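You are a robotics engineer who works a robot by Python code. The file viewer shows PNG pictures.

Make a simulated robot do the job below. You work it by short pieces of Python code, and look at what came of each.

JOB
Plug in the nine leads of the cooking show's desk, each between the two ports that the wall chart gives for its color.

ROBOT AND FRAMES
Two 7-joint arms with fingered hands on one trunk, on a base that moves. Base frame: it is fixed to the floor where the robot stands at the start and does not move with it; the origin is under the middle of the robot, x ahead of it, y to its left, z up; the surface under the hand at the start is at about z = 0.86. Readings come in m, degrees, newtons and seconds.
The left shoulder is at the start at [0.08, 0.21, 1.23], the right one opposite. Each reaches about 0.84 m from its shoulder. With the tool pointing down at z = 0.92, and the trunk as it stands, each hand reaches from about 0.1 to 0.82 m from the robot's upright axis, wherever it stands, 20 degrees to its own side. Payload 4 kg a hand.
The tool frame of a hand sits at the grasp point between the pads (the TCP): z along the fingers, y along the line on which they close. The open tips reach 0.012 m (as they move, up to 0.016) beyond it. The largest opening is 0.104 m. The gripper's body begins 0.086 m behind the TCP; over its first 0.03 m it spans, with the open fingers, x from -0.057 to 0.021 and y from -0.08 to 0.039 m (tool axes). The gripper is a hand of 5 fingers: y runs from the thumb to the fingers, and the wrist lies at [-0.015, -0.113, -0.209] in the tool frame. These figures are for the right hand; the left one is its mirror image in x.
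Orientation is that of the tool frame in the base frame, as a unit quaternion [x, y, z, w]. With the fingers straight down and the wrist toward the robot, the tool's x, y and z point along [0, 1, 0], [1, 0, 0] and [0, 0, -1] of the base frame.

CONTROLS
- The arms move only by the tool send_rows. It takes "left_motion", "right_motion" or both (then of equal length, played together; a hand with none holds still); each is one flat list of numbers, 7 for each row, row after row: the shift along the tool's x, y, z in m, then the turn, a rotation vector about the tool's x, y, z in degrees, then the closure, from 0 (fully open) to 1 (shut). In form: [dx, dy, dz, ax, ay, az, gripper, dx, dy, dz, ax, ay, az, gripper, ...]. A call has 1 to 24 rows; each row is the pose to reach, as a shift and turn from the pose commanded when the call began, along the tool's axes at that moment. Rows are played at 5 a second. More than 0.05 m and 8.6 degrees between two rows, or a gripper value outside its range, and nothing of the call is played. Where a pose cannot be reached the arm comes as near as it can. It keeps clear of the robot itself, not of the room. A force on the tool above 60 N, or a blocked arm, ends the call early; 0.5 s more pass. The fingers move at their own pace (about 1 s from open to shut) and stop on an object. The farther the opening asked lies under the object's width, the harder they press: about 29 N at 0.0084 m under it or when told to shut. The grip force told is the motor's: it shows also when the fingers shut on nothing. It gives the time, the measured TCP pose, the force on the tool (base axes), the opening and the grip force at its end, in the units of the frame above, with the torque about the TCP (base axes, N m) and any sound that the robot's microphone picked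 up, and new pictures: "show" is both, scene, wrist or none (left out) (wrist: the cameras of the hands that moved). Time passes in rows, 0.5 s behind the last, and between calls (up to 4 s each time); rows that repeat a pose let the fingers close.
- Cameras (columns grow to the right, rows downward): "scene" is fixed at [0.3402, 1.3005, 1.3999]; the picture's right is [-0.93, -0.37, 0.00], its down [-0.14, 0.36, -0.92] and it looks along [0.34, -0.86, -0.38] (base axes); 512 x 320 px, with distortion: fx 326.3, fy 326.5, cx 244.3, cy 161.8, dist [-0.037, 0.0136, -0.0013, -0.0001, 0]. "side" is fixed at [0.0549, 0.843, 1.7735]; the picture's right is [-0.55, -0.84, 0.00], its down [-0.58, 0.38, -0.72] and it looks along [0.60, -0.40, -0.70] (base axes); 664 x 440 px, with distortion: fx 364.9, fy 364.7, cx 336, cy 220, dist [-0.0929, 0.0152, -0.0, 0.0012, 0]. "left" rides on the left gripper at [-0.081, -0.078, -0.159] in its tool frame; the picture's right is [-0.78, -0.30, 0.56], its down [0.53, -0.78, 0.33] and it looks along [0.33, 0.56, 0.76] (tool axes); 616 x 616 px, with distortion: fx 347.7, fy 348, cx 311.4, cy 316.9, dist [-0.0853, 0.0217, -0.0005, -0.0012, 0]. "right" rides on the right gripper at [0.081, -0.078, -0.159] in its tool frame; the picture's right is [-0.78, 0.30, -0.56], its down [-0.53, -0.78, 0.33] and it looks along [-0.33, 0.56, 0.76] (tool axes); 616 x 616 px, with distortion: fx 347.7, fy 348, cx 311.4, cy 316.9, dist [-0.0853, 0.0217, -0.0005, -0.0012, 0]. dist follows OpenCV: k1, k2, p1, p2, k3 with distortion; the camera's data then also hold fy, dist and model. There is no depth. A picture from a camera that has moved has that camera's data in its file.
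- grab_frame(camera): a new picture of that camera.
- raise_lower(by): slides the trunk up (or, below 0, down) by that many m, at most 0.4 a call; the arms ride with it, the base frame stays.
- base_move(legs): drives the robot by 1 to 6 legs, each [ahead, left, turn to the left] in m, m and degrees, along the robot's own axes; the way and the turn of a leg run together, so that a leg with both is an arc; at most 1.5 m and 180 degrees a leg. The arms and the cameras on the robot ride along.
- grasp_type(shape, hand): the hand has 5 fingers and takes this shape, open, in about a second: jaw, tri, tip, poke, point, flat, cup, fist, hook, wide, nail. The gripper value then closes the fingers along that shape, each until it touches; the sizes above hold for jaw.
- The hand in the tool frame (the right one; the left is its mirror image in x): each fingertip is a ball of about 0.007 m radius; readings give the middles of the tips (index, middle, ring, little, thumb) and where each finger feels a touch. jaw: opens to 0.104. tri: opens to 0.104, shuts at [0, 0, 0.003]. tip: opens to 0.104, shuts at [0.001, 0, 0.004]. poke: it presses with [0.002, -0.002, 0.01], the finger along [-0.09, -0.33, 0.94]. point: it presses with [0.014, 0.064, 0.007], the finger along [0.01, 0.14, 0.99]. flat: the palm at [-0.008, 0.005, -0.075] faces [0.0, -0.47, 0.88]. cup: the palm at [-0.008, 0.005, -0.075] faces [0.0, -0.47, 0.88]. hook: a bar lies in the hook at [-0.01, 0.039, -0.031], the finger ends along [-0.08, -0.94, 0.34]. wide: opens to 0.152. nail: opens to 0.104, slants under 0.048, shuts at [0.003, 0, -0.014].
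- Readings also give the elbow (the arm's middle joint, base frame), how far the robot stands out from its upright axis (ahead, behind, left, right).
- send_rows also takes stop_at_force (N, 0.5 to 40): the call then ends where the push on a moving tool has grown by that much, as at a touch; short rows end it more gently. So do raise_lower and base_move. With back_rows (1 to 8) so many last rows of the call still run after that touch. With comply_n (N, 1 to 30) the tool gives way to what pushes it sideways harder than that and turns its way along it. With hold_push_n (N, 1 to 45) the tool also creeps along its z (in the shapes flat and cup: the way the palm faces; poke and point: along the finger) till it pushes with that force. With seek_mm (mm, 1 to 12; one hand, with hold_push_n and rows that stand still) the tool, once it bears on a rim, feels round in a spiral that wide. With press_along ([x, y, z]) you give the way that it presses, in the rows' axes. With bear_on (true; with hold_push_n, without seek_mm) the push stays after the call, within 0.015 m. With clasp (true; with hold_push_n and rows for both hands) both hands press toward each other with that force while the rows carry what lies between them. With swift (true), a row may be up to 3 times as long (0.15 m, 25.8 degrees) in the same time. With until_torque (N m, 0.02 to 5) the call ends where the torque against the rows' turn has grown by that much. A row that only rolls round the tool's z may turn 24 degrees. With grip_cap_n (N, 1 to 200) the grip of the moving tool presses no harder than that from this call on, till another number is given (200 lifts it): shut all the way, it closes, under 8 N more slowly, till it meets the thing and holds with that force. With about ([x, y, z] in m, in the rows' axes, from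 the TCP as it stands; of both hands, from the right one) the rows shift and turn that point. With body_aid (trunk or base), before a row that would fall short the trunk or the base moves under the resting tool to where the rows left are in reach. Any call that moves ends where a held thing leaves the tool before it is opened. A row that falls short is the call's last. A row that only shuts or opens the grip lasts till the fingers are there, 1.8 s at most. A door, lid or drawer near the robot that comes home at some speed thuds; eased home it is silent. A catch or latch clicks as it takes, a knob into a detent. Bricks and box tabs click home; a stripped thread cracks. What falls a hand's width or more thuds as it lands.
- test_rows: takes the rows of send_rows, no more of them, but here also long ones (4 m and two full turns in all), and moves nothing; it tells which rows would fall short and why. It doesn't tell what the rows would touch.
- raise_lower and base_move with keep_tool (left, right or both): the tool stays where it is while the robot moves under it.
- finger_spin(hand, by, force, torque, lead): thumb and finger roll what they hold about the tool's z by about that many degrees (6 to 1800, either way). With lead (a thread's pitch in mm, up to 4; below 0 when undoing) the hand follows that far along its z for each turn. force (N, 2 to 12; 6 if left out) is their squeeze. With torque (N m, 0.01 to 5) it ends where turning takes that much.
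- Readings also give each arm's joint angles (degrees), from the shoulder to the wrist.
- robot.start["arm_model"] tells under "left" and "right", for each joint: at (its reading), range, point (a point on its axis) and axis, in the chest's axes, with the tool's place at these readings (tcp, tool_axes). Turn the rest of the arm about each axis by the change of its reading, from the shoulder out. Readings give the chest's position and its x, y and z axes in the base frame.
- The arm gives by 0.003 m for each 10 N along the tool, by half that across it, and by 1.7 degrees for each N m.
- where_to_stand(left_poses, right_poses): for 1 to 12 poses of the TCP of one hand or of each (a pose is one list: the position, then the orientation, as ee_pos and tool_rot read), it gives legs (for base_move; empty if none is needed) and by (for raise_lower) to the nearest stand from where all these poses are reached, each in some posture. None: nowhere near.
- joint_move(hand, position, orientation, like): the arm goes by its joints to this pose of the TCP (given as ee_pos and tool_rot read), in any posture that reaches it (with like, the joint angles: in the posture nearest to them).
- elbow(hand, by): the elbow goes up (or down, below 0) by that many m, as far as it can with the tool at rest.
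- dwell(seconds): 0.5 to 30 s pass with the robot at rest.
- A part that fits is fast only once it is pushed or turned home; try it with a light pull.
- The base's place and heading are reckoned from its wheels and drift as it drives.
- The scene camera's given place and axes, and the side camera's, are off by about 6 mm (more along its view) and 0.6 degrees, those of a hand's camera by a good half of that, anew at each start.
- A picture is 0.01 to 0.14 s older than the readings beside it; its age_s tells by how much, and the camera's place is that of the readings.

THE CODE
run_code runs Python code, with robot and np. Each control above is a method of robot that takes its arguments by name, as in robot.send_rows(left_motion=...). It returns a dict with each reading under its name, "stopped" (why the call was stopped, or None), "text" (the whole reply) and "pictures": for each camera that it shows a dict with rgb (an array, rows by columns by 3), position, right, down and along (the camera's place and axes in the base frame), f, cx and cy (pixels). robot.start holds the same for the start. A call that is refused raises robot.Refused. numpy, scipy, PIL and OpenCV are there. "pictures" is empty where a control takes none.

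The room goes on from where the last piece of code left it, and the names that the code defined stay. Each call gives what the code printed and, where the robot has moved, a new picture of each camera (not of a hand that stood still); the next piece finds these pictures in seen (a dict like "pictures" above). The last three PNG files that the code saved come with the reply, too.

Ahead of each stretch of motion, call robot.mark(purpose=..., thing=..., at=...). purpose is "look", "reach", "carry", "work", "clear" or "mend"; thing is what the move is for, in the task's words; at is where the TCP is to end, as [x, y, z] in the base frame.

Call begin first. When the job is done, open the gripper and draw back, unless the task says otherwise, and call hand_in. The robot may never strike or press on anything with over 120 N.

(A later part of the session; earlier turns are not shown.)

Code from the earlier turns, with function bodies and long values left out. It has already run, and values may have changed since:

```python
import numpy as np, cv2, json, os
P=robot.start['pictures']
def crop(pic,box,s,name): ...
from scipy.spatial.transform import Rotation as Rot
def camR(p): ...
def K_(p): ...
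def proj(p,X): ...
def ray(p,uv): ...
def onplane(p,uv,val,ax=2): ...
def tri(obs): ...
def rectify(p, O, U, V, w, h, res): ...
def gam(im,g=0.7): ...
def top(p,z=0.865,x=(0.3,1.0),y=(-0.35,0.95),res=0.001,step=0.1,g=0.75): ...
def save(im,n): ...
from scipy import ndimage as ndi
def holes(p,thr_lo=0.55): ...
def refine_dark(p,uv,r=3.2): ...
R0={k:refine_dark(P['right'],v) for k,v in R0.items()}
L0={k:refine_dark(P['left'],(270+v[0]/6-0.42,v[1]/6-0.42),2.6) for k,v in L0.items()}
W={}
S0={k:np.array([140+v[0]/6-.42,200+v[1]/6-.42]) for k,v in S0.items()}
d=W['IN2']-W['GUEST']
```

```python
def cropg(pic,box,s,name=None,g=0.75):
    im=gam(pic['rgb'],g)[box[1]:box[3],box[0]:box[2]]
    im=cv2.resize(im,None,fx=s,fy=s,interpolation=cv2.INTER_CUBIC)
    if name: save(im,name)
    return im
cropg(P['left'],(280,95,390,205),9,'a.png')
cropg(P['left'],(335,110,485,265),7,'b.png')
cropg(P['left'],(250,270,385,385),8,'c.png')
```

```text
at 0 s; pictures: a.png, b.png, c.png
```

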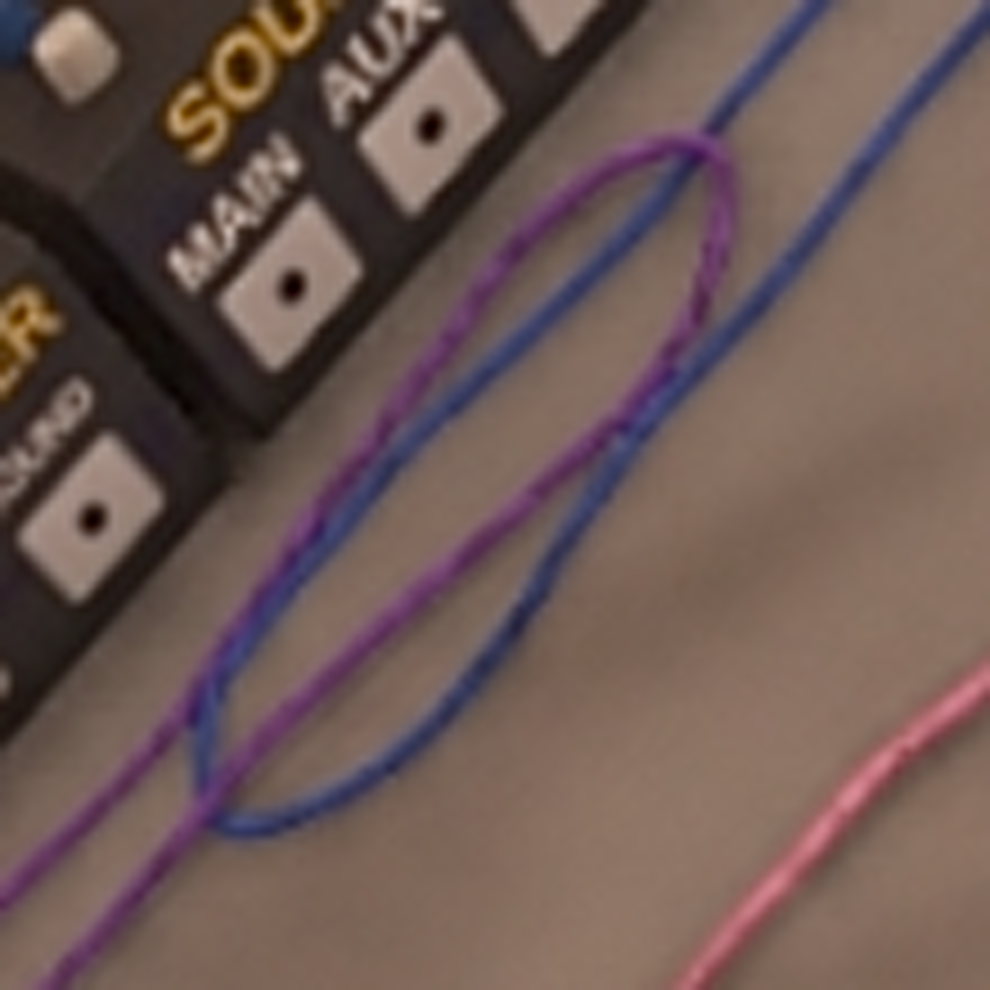

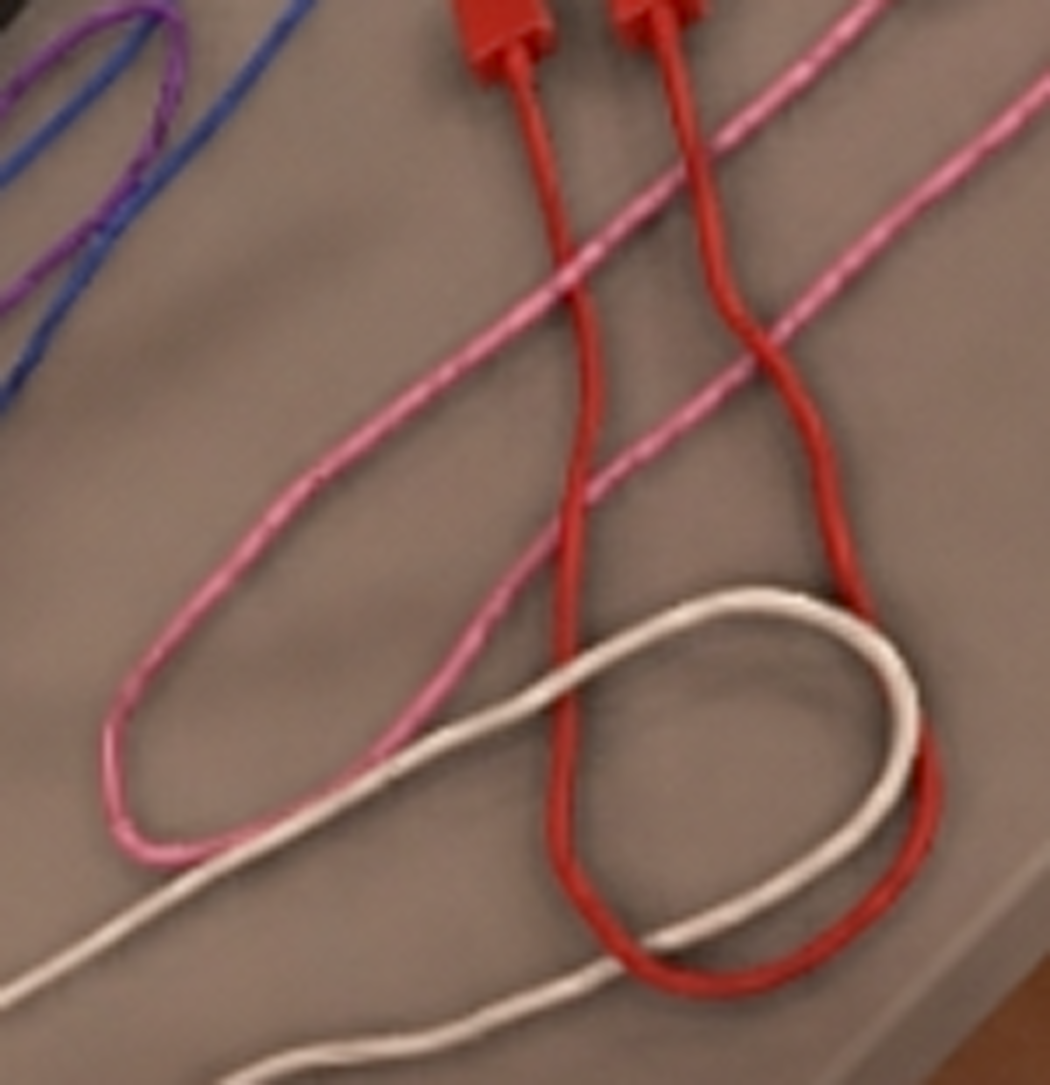

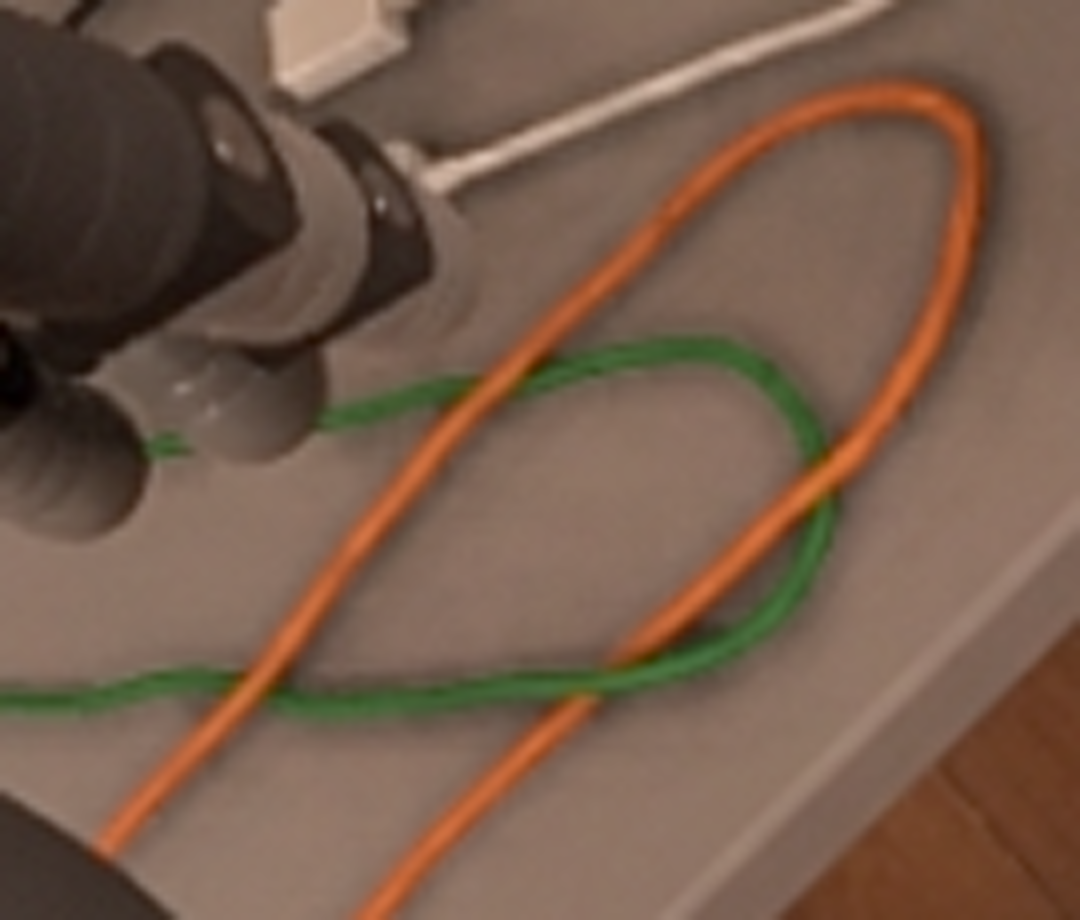

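```python
AM=robot.start['arm_model']
class Arm:
    def __init__(s,m):
        s.q0=np.array(m['at']); s.rng=np.array(m['range']); s.pt=np.array(m['point']); s.ax=np.array(m['axis']); s.ax/=np.linalg.norm(s.ax,axis=1)[:,None]
        s.tcp=np.array(m['tcp']); u,_,vt=np.linalg.svd(np.array(m['tool_axes']).T); s.R=u@vt
    def fk(s,q,full=False):
        R=np.eye(3); t=np.zeros(3); pts=[]; axs=[]
        for i in range(7):
            pts.append(R@s.pt[i]+t); axs.append(R@s.ax[i])
            a=np.radians(q[i]-s.q0[i]); k=s.ax[i]; Kx=np.array([[0,-k[2],k[1]],[k[2],0,-k[0]],[-k[1],k[0],0]])
            Ri=np.eye(3)+np.sin(a)*Kx+(1-np.cos(a))*Kx@Kx
            t=t+R@(s.pt[i]-Ri@s.pt[i]); R=R@Ri
        if full: return R@s.tcp+t,R@s.R,np.array(pts),np.array(axs)
        return R@s.tcp+t,R@s.R
    def ik(s,p,R,q,it=60,center=0.05):
        q=np.array(q,float); mid=s.rng.mean(1); half=(s.rng[:,1]-s.rng[:,0])/2
        for k in range(it):
            pp,RR,pts,axs=s.fk(q,True)
            e=np.r_[p-pp,0.3*Rot.from_matrix(R@RR.T).as_rotvec()]
            J=np.vstack([np.cross(axs,pp-pts).T,0.3*axs.T])
            Ji=J.T@np.linalg.inv(J@J.T+1e-4*np.eye(6))
            g=-((q-mid)/half)**5*center*(k<it-8)
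            dq=Ji@e+(np.eye(7)-Ji@J)@g*4
            n=np.abs(dq).max()
            if n>0.25: dq*=0.25/n
            q=np.clip(q+np.degrees(dq),s.rng[:,0],s.rng[:,1])
        pp,RR=s.fk(q)
        err=np.linalg.norm(np.r_[p-pp,0.3*Rot.from_matrix(R@RR.T).as_rotvec()])
        return q,err,np.min(np.minimum(q-s.rng[:,0],s.rng[:,1]-q))
ARM={h:Arm(AM[h]) for h in ('left','right')}
def graspR(hand,ang,th=35):
    # ang: direction of the plug's tip, degrees from +x toward +y
    a=np.radians(ang); t=np.radians(th); d=np.array([np.cos(a),np.sin(a),0]); Z=np.array([0,0,1.])
    z=np.sin(t)*d-np.cos(t)*Z; x=np.cos(t)*d+np.sin(t)*Z
    if hand=='left': x=-x
    return np.array([x,np.cross(z,x),z]).T
# right hand, robot square to the desk: map of joint margin for the insertion pose
for dz in (0.0,0.12,0.22):
  for ang in (0,90):
    print('trunk',dz,'ang',ang)
    for xx in (0.45,0.55,0.65,0.75,0.85):
        row=[]
        for yy in (0.3,0.2,0.1,0,-0.1,-0.2,-0.3,-0.4,-0.5,-0.6):
            q,e,m=ARM['right'].ik(np.array([xx,yy,0.88-1.229-dz]),graspR('right',ang),[0,50,0,80,0,-80,-30 if ang==0 else 30])
            row.append('%3d'%m if e<0.002 else '  .')
        print(xx,' '.join(row))
```

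```text
trunk 0.0 ang 0
0.45   .   .  17  15  13  20  34  37  45  58
0.55   .   .  21  27  29  33  40  50  58  65
0.65   .   .   .  22  38  44  50  58  54  37
0.75   .   .   .   .   .  17  26  23   3   .
0.85   .   .   .   .   .   .   .   .   .   .
trunk 0.0 ang 90
0.45  59  57  49  40  38  31  22  20  20   .
0.55  35  60  59  53  46  38  32  30  18   .
0.65   .  28  48  57  53  47  41  12   .   .
0.75   .   .   .   7  13   .   .   .   .   .
0.85   .   .   .   .   .   .   .   .   .   .
trunk 0.12 ang 0
0.45   .   .   6  20  25  35  49  57  64  65
0.55   .   .   .  19  32  42  54  68  61  45
0.65   .   .   .   .  19  37  43  42  31   .
0.75   .   .   .   .   .   .   .   .   .   .
0.85   .   .   .   .   .   .   .   .   .   .
trunk 0.12 ang 90
0.45  37  61  68  60  58  48  36  30  20   .
0.55   .  38  56  64  64  54  46  27   .   .
0.65   .   .  20  34  37  30   8   .   .   .
0.75   .   .   .   .   .   .   .   .   .   .
0.85   .   .   .   .   .   .   .   .   .   .
trunk 0.22 ang 0
0.45   .   .   .   1  11  19  31  49  56  39
0.55   .   .   .   .  11  24  35  44  34   4
0.65   .   .   .   .   .   .   .   .   .   .
0.75   .   .   .   .   .   .   .   .   .   .
0.85   .   .   .   .   .   .   .   .   .   .
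trunk 0.22 ang 90
0.45   .  34  52  61  63  59  46  22   .   .
0.55   .   .  26  39  41  35  17   .   .   .
0.65   .   .   .   .   .   .   .   .   .   .
0.75   .   .   .   .   .   .   .   .   .   .
0.85   .   .   .   .   .   .   .   .   .   .
at 0 s; pictures: none, as the robot has not moved
```

```python
fr=[robot.grab_frame(camera='side') for i in range(6)]
print(fr[0].keys())
def getpic(r,name):
    return r['pictures'][name] if 'pictures' in r else r
S=[getpic(f,'side') for f in fr]
avg=dict(S[0]); avg['rgb']=np.mean([s['rgb'].astype(np.float32) for s in S],0)
print(np.std([s['rgb'].astype(float) for s in S],0).mean())
A0=np.radians(15.0); U=np.array([np.cos(A0),np.sin(A0),0]); V=np.array([-np.sin(A0),np.cos(A0),0]); Z=np.array([0,0,1.])
c1,e=tri([(P['side'],(140+276/5,20+932/5)),(P['left'],(352/3,573/3)),(P['scene'],(55+247/6,5+1015/6))]); print(c1,e,c1@U,c1@V)
im=rectify(avg,(c1@U)*U+(c1@V+0.02)*V+1.5*Z,-V,-Z,1400,900,0.0005)
g=im.mean(2); g=g+1.2*(g-cv2.GaussianBlur(g,(0,0),5))
save(np.clip((g-20)*1.6,0,255).astype(np.uint8),'a.png')
cropg(P['scene'],(300,0,512,320),3,'b.png',0.6);
```

```text
dict_keys(['stopped', 'text', 'taken', 'pictures'])
0.6614343754013262
[0.9507 0.7542 1.0593] [array([ 0.3, -0. ]), array([-0.8, -0.7]), array([0.1, 0.8])] 1.1134748512164867 0.4824988229450496
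at 0 s; pictures: a.png, b.png
```

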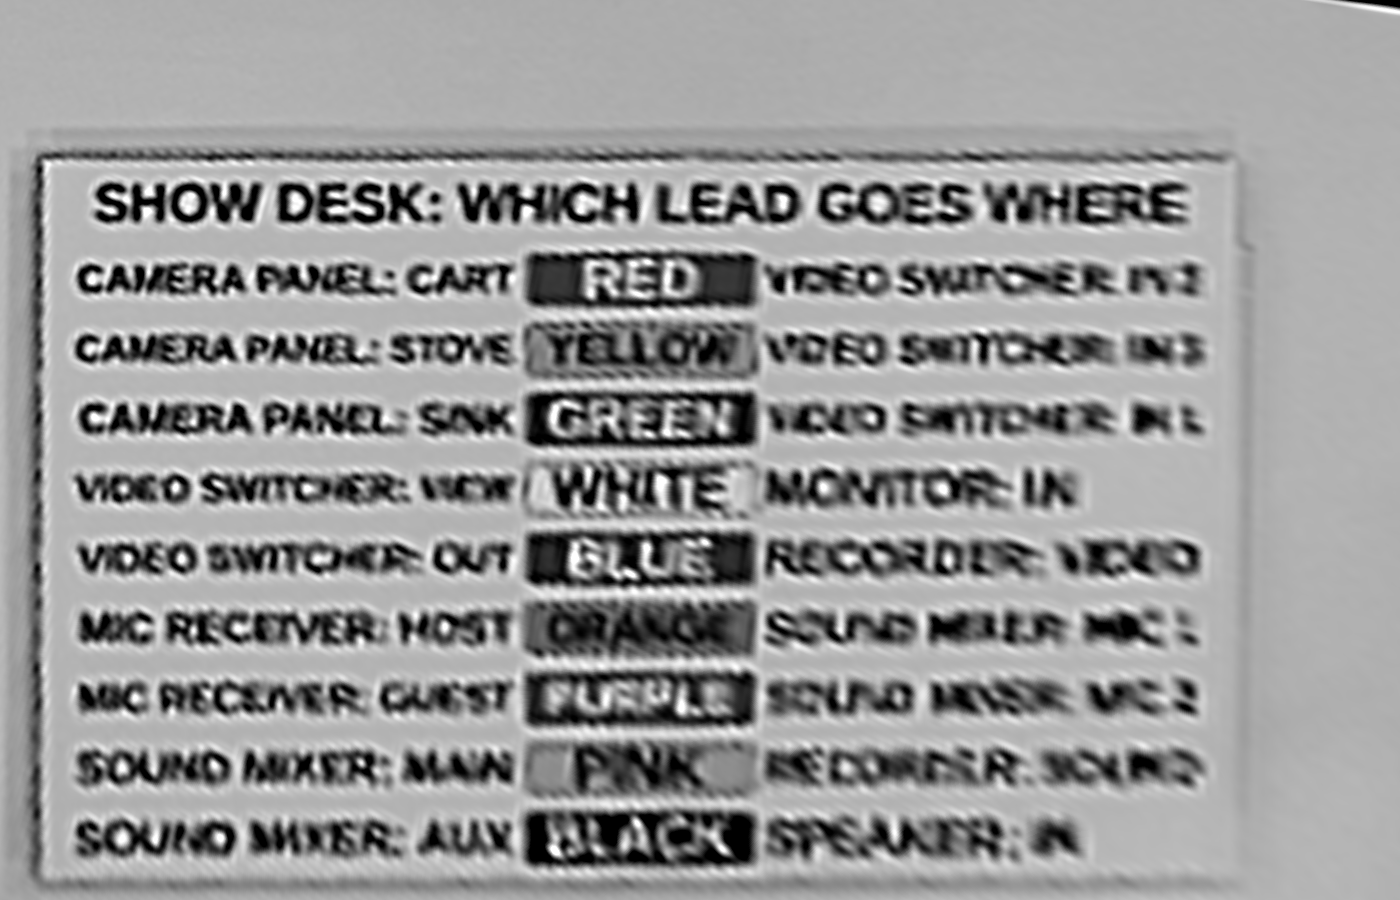

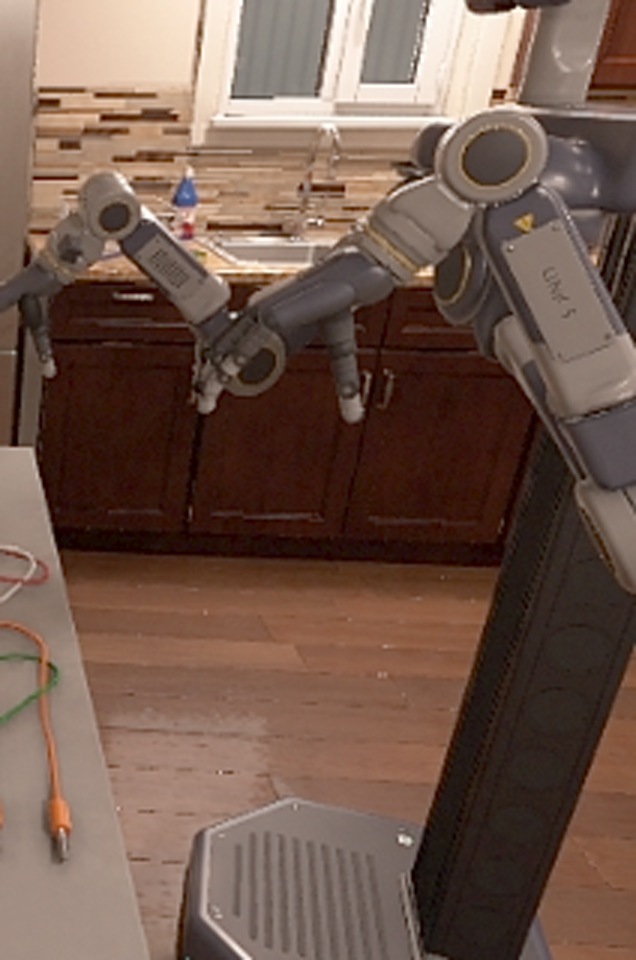

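```python
def uvz(X): return np.array([X@U,X@V,X[2]])
save(top(P['side'],z=0.0,x=(-0.4,1.2),y=(-0.8,1.2),res=0.002,step=0.2,g=0.5),'a.png')
save(top(P['left'],z=0.0,x=(-0.4,1.2),y=(-0.8,1.2),res=0.002,step=0.2,g=0.5),'b.png')
cropg(P['side'],(380,200,664,440),4,'c.png',0.55)
for n,px in [('legR foot side',(426,333))]: print(n,uvz(onplane(P['side'],px,0)))
for n,px in [('legR foot',(594,288)),('legL foot',(400,467)),('bin',(552,215)),('bin2',(525,208)),('tablefoot',(262,582))]: print(n,uvz(onplane(P['left'],px,0)))
```

```text
legR foot side [ 0.552  -0.2399  0.    ]
legR foot [ 0.5458 -0.2333  0.    ]
legL foot [0.5476 0.6535 0.    ]
bin [ 0.8259 -0.3832  0.    ]
bin2 [ 0.9239 -0.3608  0.    ]
tablefoot [0.5513 1.4277 0.    ]
at 0 s; pictures: a.png, b.png, c.png
```

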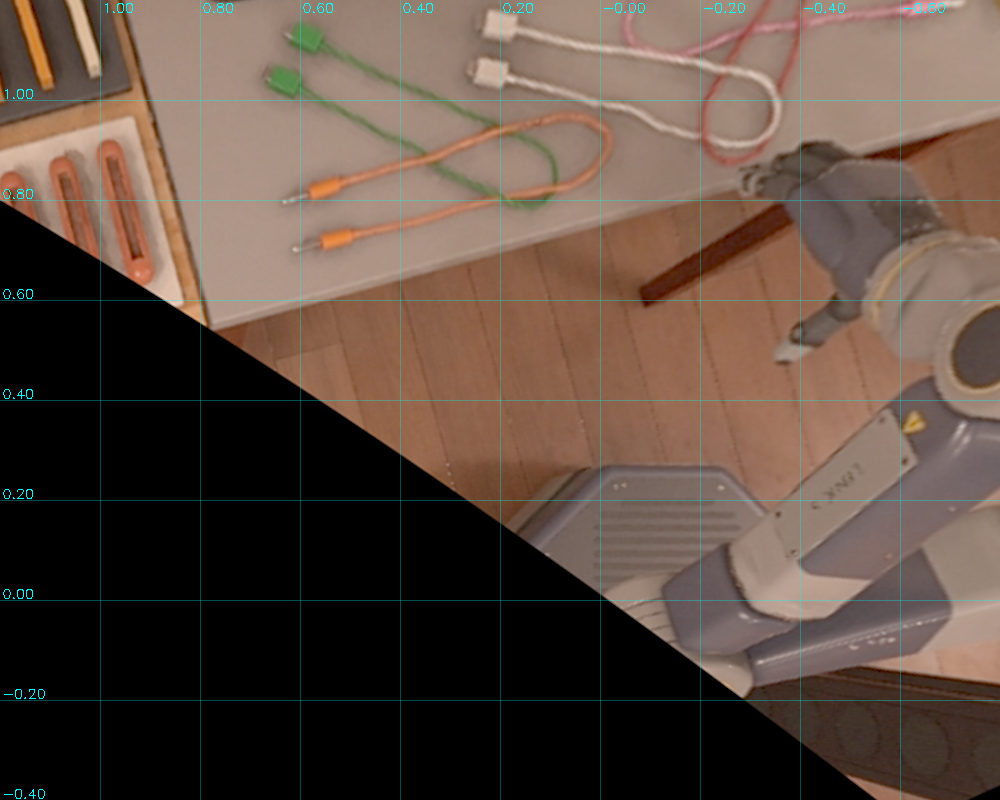

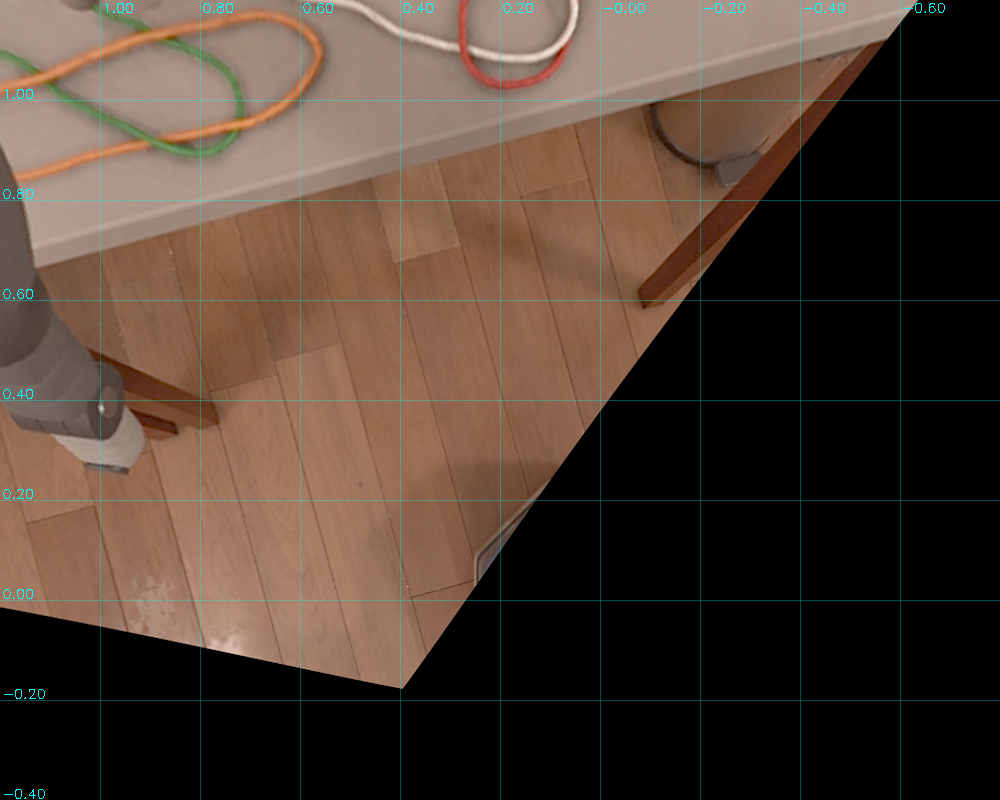

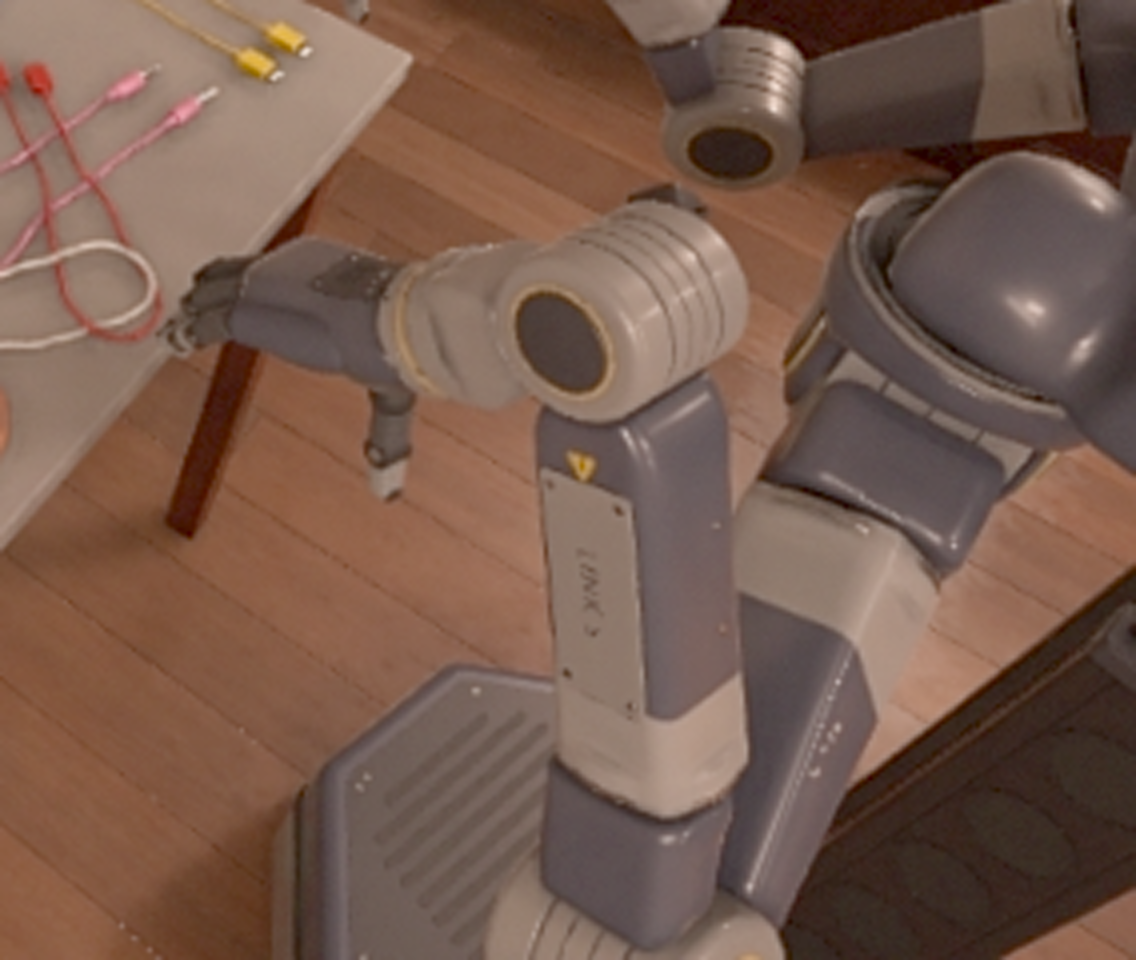

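```python
robot.mark(purpose='reach',thing='blue lead',at=[0.905,0.15,0.87])
r=robot.grasp_type(shape='tip',hand='left')
print(r['text'])
```

```text
t: 0.9
left_ee_pos: [0.2745, 0.4041, 1.1329]
left_tool_rot: [0.706, 0.708, -0.002, 0.001]
left_wrist_force: [-0.2, -0.3, 1.3]
left_moment: [0.01, 0.02, 0.01]
left_opening: 0.1035
left_grip_force: 0.1
left_shape: tip
left_fingertips: [[0.0002, 0.0587, 0.0028], [0.0091, -0.0038, -0.0418], [0.0254, -0.0079, -0.0501], [0.0359, -0.0089, -0.0562], [-0.0001, -0.0588, 0.0019]]
left_joint angles: [-75.0, -66.6, 143.6, 123.2, 91.0, -110.1, 6.1]
left_elbow: [-0.0014, 0.471, 1.0987]
right_ee_pos: [0.5904, 0.0427, 1.0428]
right_tool_rot: [0.707, 0.707, -0.001, 0.0]
right_wrist_force: [0.2, -0.6, 0.2]
right_moment: [0.0, 0.01, 0.01]
right_opening: 0.1035
right_grip_force: 0.0
right_shape: jaw
right_fingertips: [[0.0053, 0.058, 0.0028], [-0.0116, 0.0594, 0.0041], [-0.0283, 0.0592, 0.0], [-0.0428, 0.0574, -0.0186], [-0.0003, -0.0591, 0.0018]]
right_joint angles: [-26.6, 56.9, -7.3, 72.4, -12.8, -96.9, 27.0]
right_elbow: [0.2934, -0.108, 1.0494]
trunk travel left (down, up): [-0.605, 0.235]
robot x, y, heading: [-0.0001, 0.0028, 0.1]
stands out: [0.666, 0.27, 0.528, 0.295]
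chest position: [0.0024, 0.0031, 1.2291]
chest axes: [[1.0, 0.0, -0.0019], [0.0, 1.0, -0.0016], [0.0019, 0.0016, 1.0]]
at 1 s; pictures: scene, side
```

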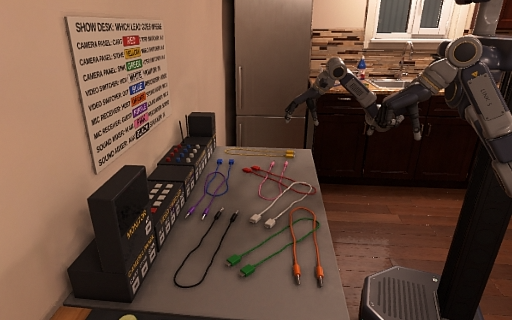

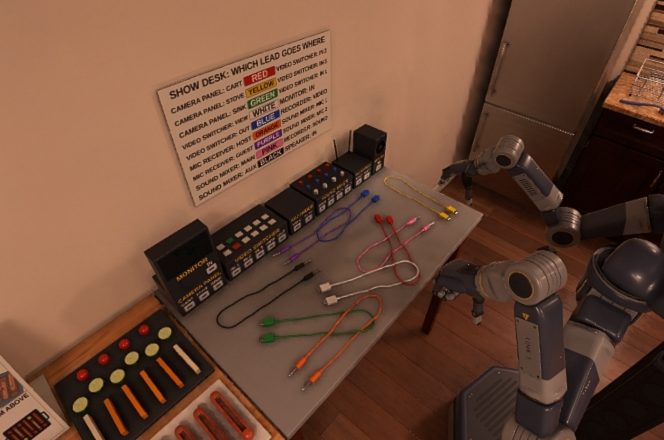

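```python
LAST=r
pl=robot.grab_frame(camera='left')['pictures']['left']
ps=robot.grab_frame(camera='scene')['pictures']['scene']
im=gam(pl['rgb'],0.6).copy()
Rl=Rot.from_quat(r['left_tool_rot']).as_matrix(); pL=np.array(r['left_ee_pos'])
for t in r['left_fingertips']:
    X=pL+Rl@np.array(t); q=proj(pl,X); d=np.linalg.norm(X-pl['position']); cv2.circle(im,(int(round(q[0])),int(round(q[1]))),int(round(348*0.007/d)),(0,255,0),1)
save(cv2.resize(im[200:560,100:460],None,fx=3,fy=3,interpolation=cv2.INTER_CUBIC),'a.png')
cropg(ps,(350,30,500,160),7,'b.png',0.55)
print(Rl.T@(pl['position']-pL), Rl.T@camR(pl).T)
for h in ('left','right'):
    R_=Rot.from_quat(robot.start[h+'_tool_rot']).as_matrix(); print(h,R_.T@(P[h]['position']-np.array(robot.start[h+'_ee_pos'])),'\n',R_.T@camR(P[h]).T)
def reach(hand,stand,u,v,z,ang,dz=0,th=35):
    u0,v0,hd=stand; a=np.radians(hd); d=np.array([u-u0,v-v0]); x=d[0]*np.cos(a)+d[1]*np.sin(a); y=-d[0]*np.sin(a)+d[1]*np.cos(a)
    s=1 if hand=='right' else -1
    best=-1
    for q0 in ([0,50,0,80,0,-80,s*(ang-hd-45)*0.66],[-30,30,20*s,90,-20*s,-80,s*(ang-hd-45)*0.66]):
        q,e,m=ARM[hand].ik(np.array([x,y,z-1.229-dz]),graspR(hand,ang-hd,th),q0)
        if e<0.002: best=max(best,m)
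    return int(best)
for st in [(0.30,0.1,0),(0.32,0.1,0),(0.32,0.05,0),(0.32,0.15,0),(0.33,0.1,-10),(0.35,0.1,0)]:
    print(st,'L blue',reach('left',st,0.913,-0.089,0.87,-90),reach('left',st,0.863,-0.089,0.87,-90),'L ins',[reach('left',st,0.95,v,0.882,0) for v in (0.052,0.1,0.17,0.226,0.296,0.44,0.66)],
      'R purple',reach('right',st,0.928,0.315,0.87,90),reach('right',st,0.883,0.32,0.87,90),'R ins',[reach('right',st,0.95,v,0.882,0) for v in (0.1,0.052,0.005,-0.043,-0.158,-0.225)])
```

```text
[-0.0814 -0.0775 -0.1612] [[-0.7744  0.5371  0.3343]
 [-0.2994 -0.7767  0.5542]
 [ 0.5573  0.3291  0.7623]]
left [-0.0813 -0.0773 -0.1615] 
 [[-0.7762  0.5346  0.3342]
 [-0.297  -0.7777  0.554 ]
 [ 0.5561  0.3308  0.7625]]
right [ 0.0815 -0.0771 -0.157 ] 
 [[-0.7746 -0.5361 -0.3357]
 [ 0.2969 -0.7768  0.5554]
 [-0.5585  0.3306  0.7608]]
(0.3, 0.1, 0) L blue 44 58 L ins [-1, 24, 35, 37, 41, 50, 45] R purple 31 46 R ins [22, 37, 41, 45, 53, 58]
(0.32, 0.1, 0) L blue 50 63 L ins [13, 31, 34, 36, 39, 48, 51] R purple 39 52 R ins [31, 37, 40, 43, 51, 57]
(0.32, 0.05, 0) L blue 59 63 L ins [31, 33, 36, 38, 41, 52, 41] R purple 24 39 R ins [9, 31, 37, 40, 48, 53]
(0.32, 0.15, 0) L blue 39 53 L ins [-1, 12, 32, 34, 37, 44, 59] R purple 50 61 R ins [38, 41, 44, 47, 55, 60]
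(0.33, 0.1, -10) L blue 65 61 L ins [28, 30, 32, 34, 36, 47, 61] R purple 25 41 R ins [13, 31, 40, 43, 51, 56]
(0.35, 0.1, 0) L blue 58 63 L ins [27, 29, 31, 33, 36, 46, 60] R purple 48 59 R ins [33, 36, 38, 41, 49, 54]
at 1 s; pictures: a.png, b.png
```

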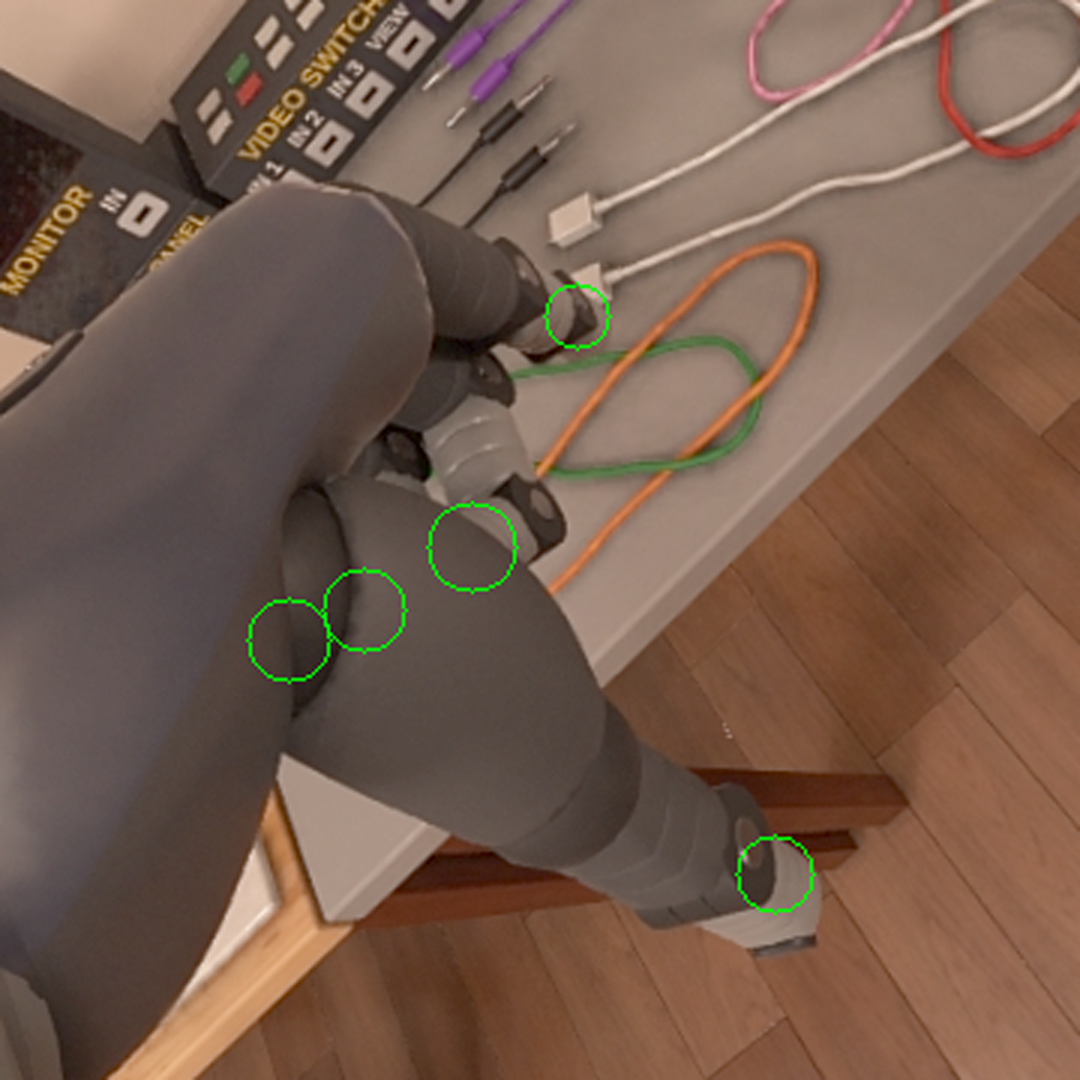

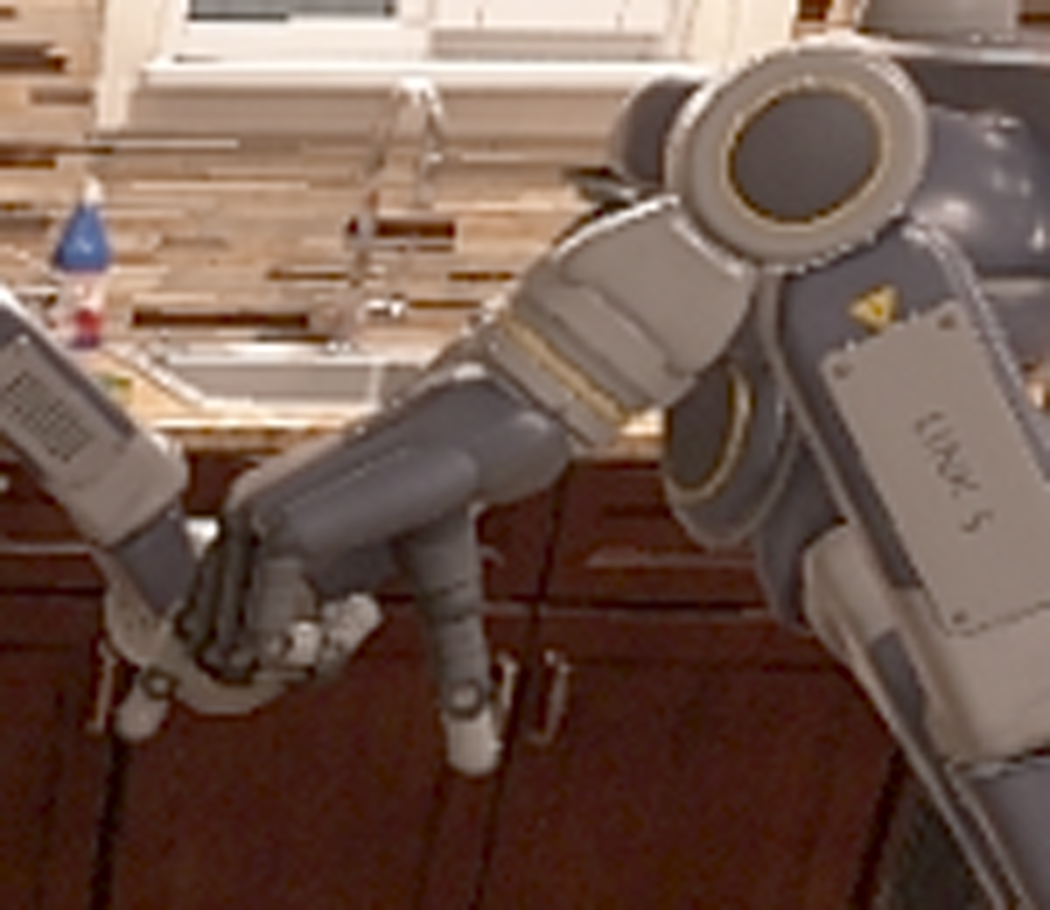

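```python
LOG=[]
def short(r,h=None):
    for hh in ([h] if h else ['left','right']):
        print(hh,'t',r['t'],'pos',r[hh+'_ee_pos'],'F',r[hh+'_wrist_force'],'M',r[hh+'_moment'],'open',r[hh+'_opening'],'grip',r[hh+'_grip_force'],'q',r[hh+'_joint angles'],'elb',r[hh+'_elbow'])
    std={'stopped','text','t','pictures','trunk travel left (down, up)','robot x, y, heading','stands out','chest position','chest axes'}
    ex={k:v for k,v in r.items() if k not in std and not any(k==hh+'_'+s for hh in('left','right') for s in('ee_pos','tool_rot','wrist_force','moment','opening','grip_force','shape','fingertips','joint angles','elbow'))}
    if r['stopped'] or ex: print('  stopped:',r['stopped'],ex)
def keep(r):
    global LAST
    LAST=r; LOG.append({k:v for k,v in r.items() if k!='pictures'}); return r
robot.mark(purpose='reach',thing='purple lead',at=[0.77,0.538,0.87])
keep(robot.grasp_type(shape='tip',hand='right'))
tgt=0.33*U+0.10*V; d=tgt[:2]-np.array([0,0.0028]); a=np.radians(7.5)
leg=np.array([[np.cos(a),np.sin(a)],[-np.sin(a),np.cos(a)]])@d/0.997
r=keep(robot.base_move(legs=[[float(leg[0]),float(leg[1]),14.9]]))
print(r['text']); print(tgt)
P1={c:robot.grab_frame(camera=c)['pictures'][c] for c in ('left','right')}; R1=r
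```

```text
t: 4.7
left_ee_pos: [0.4596, 0.6383, 1.1333]
left_tool_rot: [0.613, 0.79, -0.002, 0.001]
left_wrist_force: [-0.4, 0.2, 0.2]
left_moment: [0.02, -0.01, 0.01]
left_opening: 0.104
left_grip_force: 0.1
left_shape: tip
left_fingertips: [[0.0002, 0.058, 0.0021], [0.009, -0.0033, -0.0469], [0.0255, -0.0074, -0.0543], [0.0363, -0.0083, -0.0626], [-0.0003, -0.0594, 0.0022]]
left_joint angles: [-75.0, -66.5, 143.5, 123.1, 90.9, -110.0, 6.0]
left_elbow: [0.1773, 0.6332, 1.097]
right_ee_pos: [0.8545, 0.3653, 1.0423]
right_tool_rot: [0.614, 0.79, -0.001, 0.001]
right_wrist_force: [-0.3, 0.1, 0.4]
right_moment: [-0.02, 0.0, -0.01]
right_opening: 0.1039
right_grip_force: 0.1
right_shape: tip
right_fingertips: [[-0.0009, 0.0582, 0.0018], [-0.0093, -0.0056, -0.0469], [-0.025, -0.0064, -0.0546], [-0.036, -0.0086, -0.0616], [-0.0004, -0.0597, 0.0028]]
right_joint angles: [-26.5, 56.9, -7.2, 72.4, -12.8, -96.8, 27.0]
right_elbow: [0.6057, 0.1502, 1.049]
trunk travel left (down, up): [-0.605, 0.235]
robot x, y, heading: [0.2962, 0.181, 14.2]
stands out: [0.658, 0.27, 0.528, 0.295]
chest position: [0.2949, 0.183, 1.2292]
chest axes: [[0.9691, 0.2467, -0.0019], [-0.2467, 0.9691, -0.0016], [0.0015, 0.0021, 1.0]]
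[0.2929 0.182  0.    ]
at 5 s; pictures: scene, right, left, side
```

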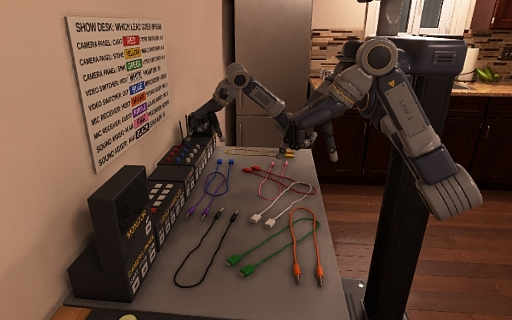

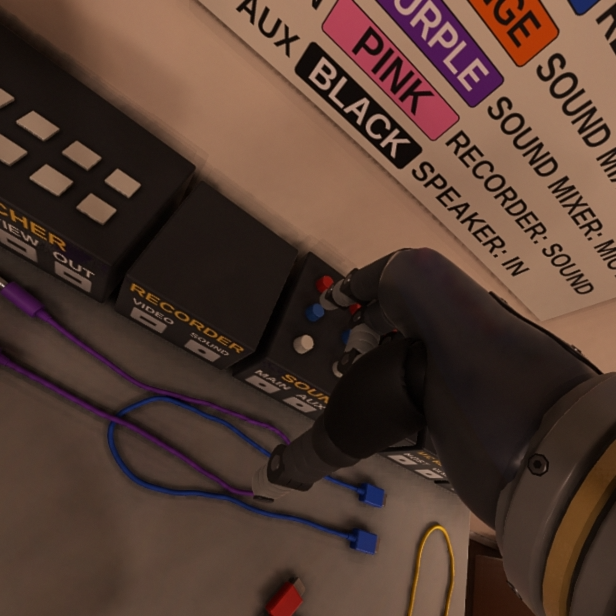

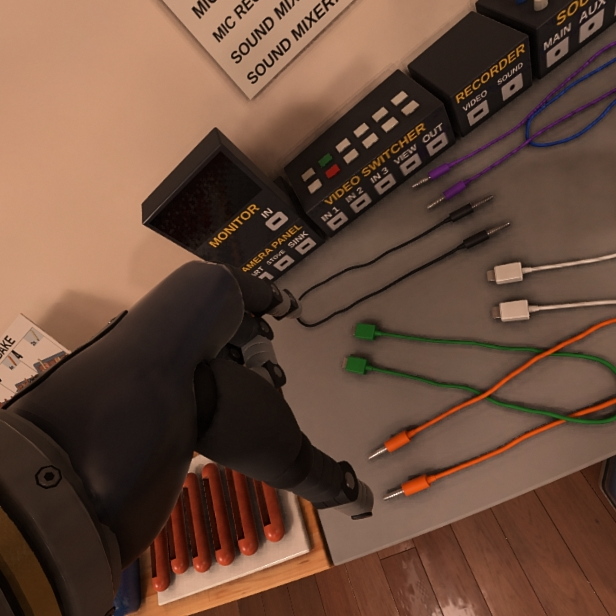

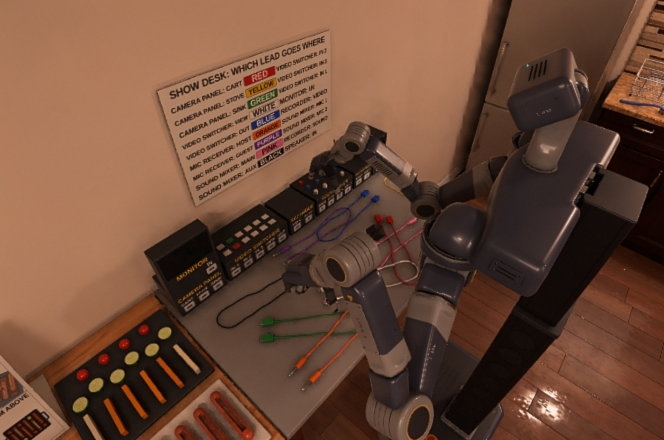

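```python
PORT={'CART':0.66,'STOVE':0.61,'SINK':0.56,'IN1':0.489,'IN2':0.441,'IN3':0.393,'VIEW':0.345,'OUT':0.296,'VIDEO':0.226,'SOUND':0.17,'MAIN':0.10,'AUX':0.052,'MIC1':0.005,'MIC2':-0.043,'HOST':-0.108,'GUEST':-0.158,'SPK':-0.225,'MON':0.558}
def face(p,u=0.964,v=(-0.28,0.72),z=(0.85,0.99),res=0.0006):
    return gam(rectify(p,u*U+v[1]*V+z[1]*Z,-V,-Z,int((v[1]-v[0])/res),int((z[1]-z[0])/res),res),0.7)
ims=[face(p) for p in (P['left'],P['right'],P1['left'],P1['right'],P['side'])]
for im in ims:
    for k,v in PORT.items():
        cv2.drawMarker(im,(int((0.72-v)/0.0006),int((0.99-(0.9635 if k=='MON' else 0.882))/0.0006)),(0,255,0),cv2.MARKER_CROSS,8,1)
save(np.vstack(ims),'a.png')
```

```text
at 5 s; pictures: a.png
```

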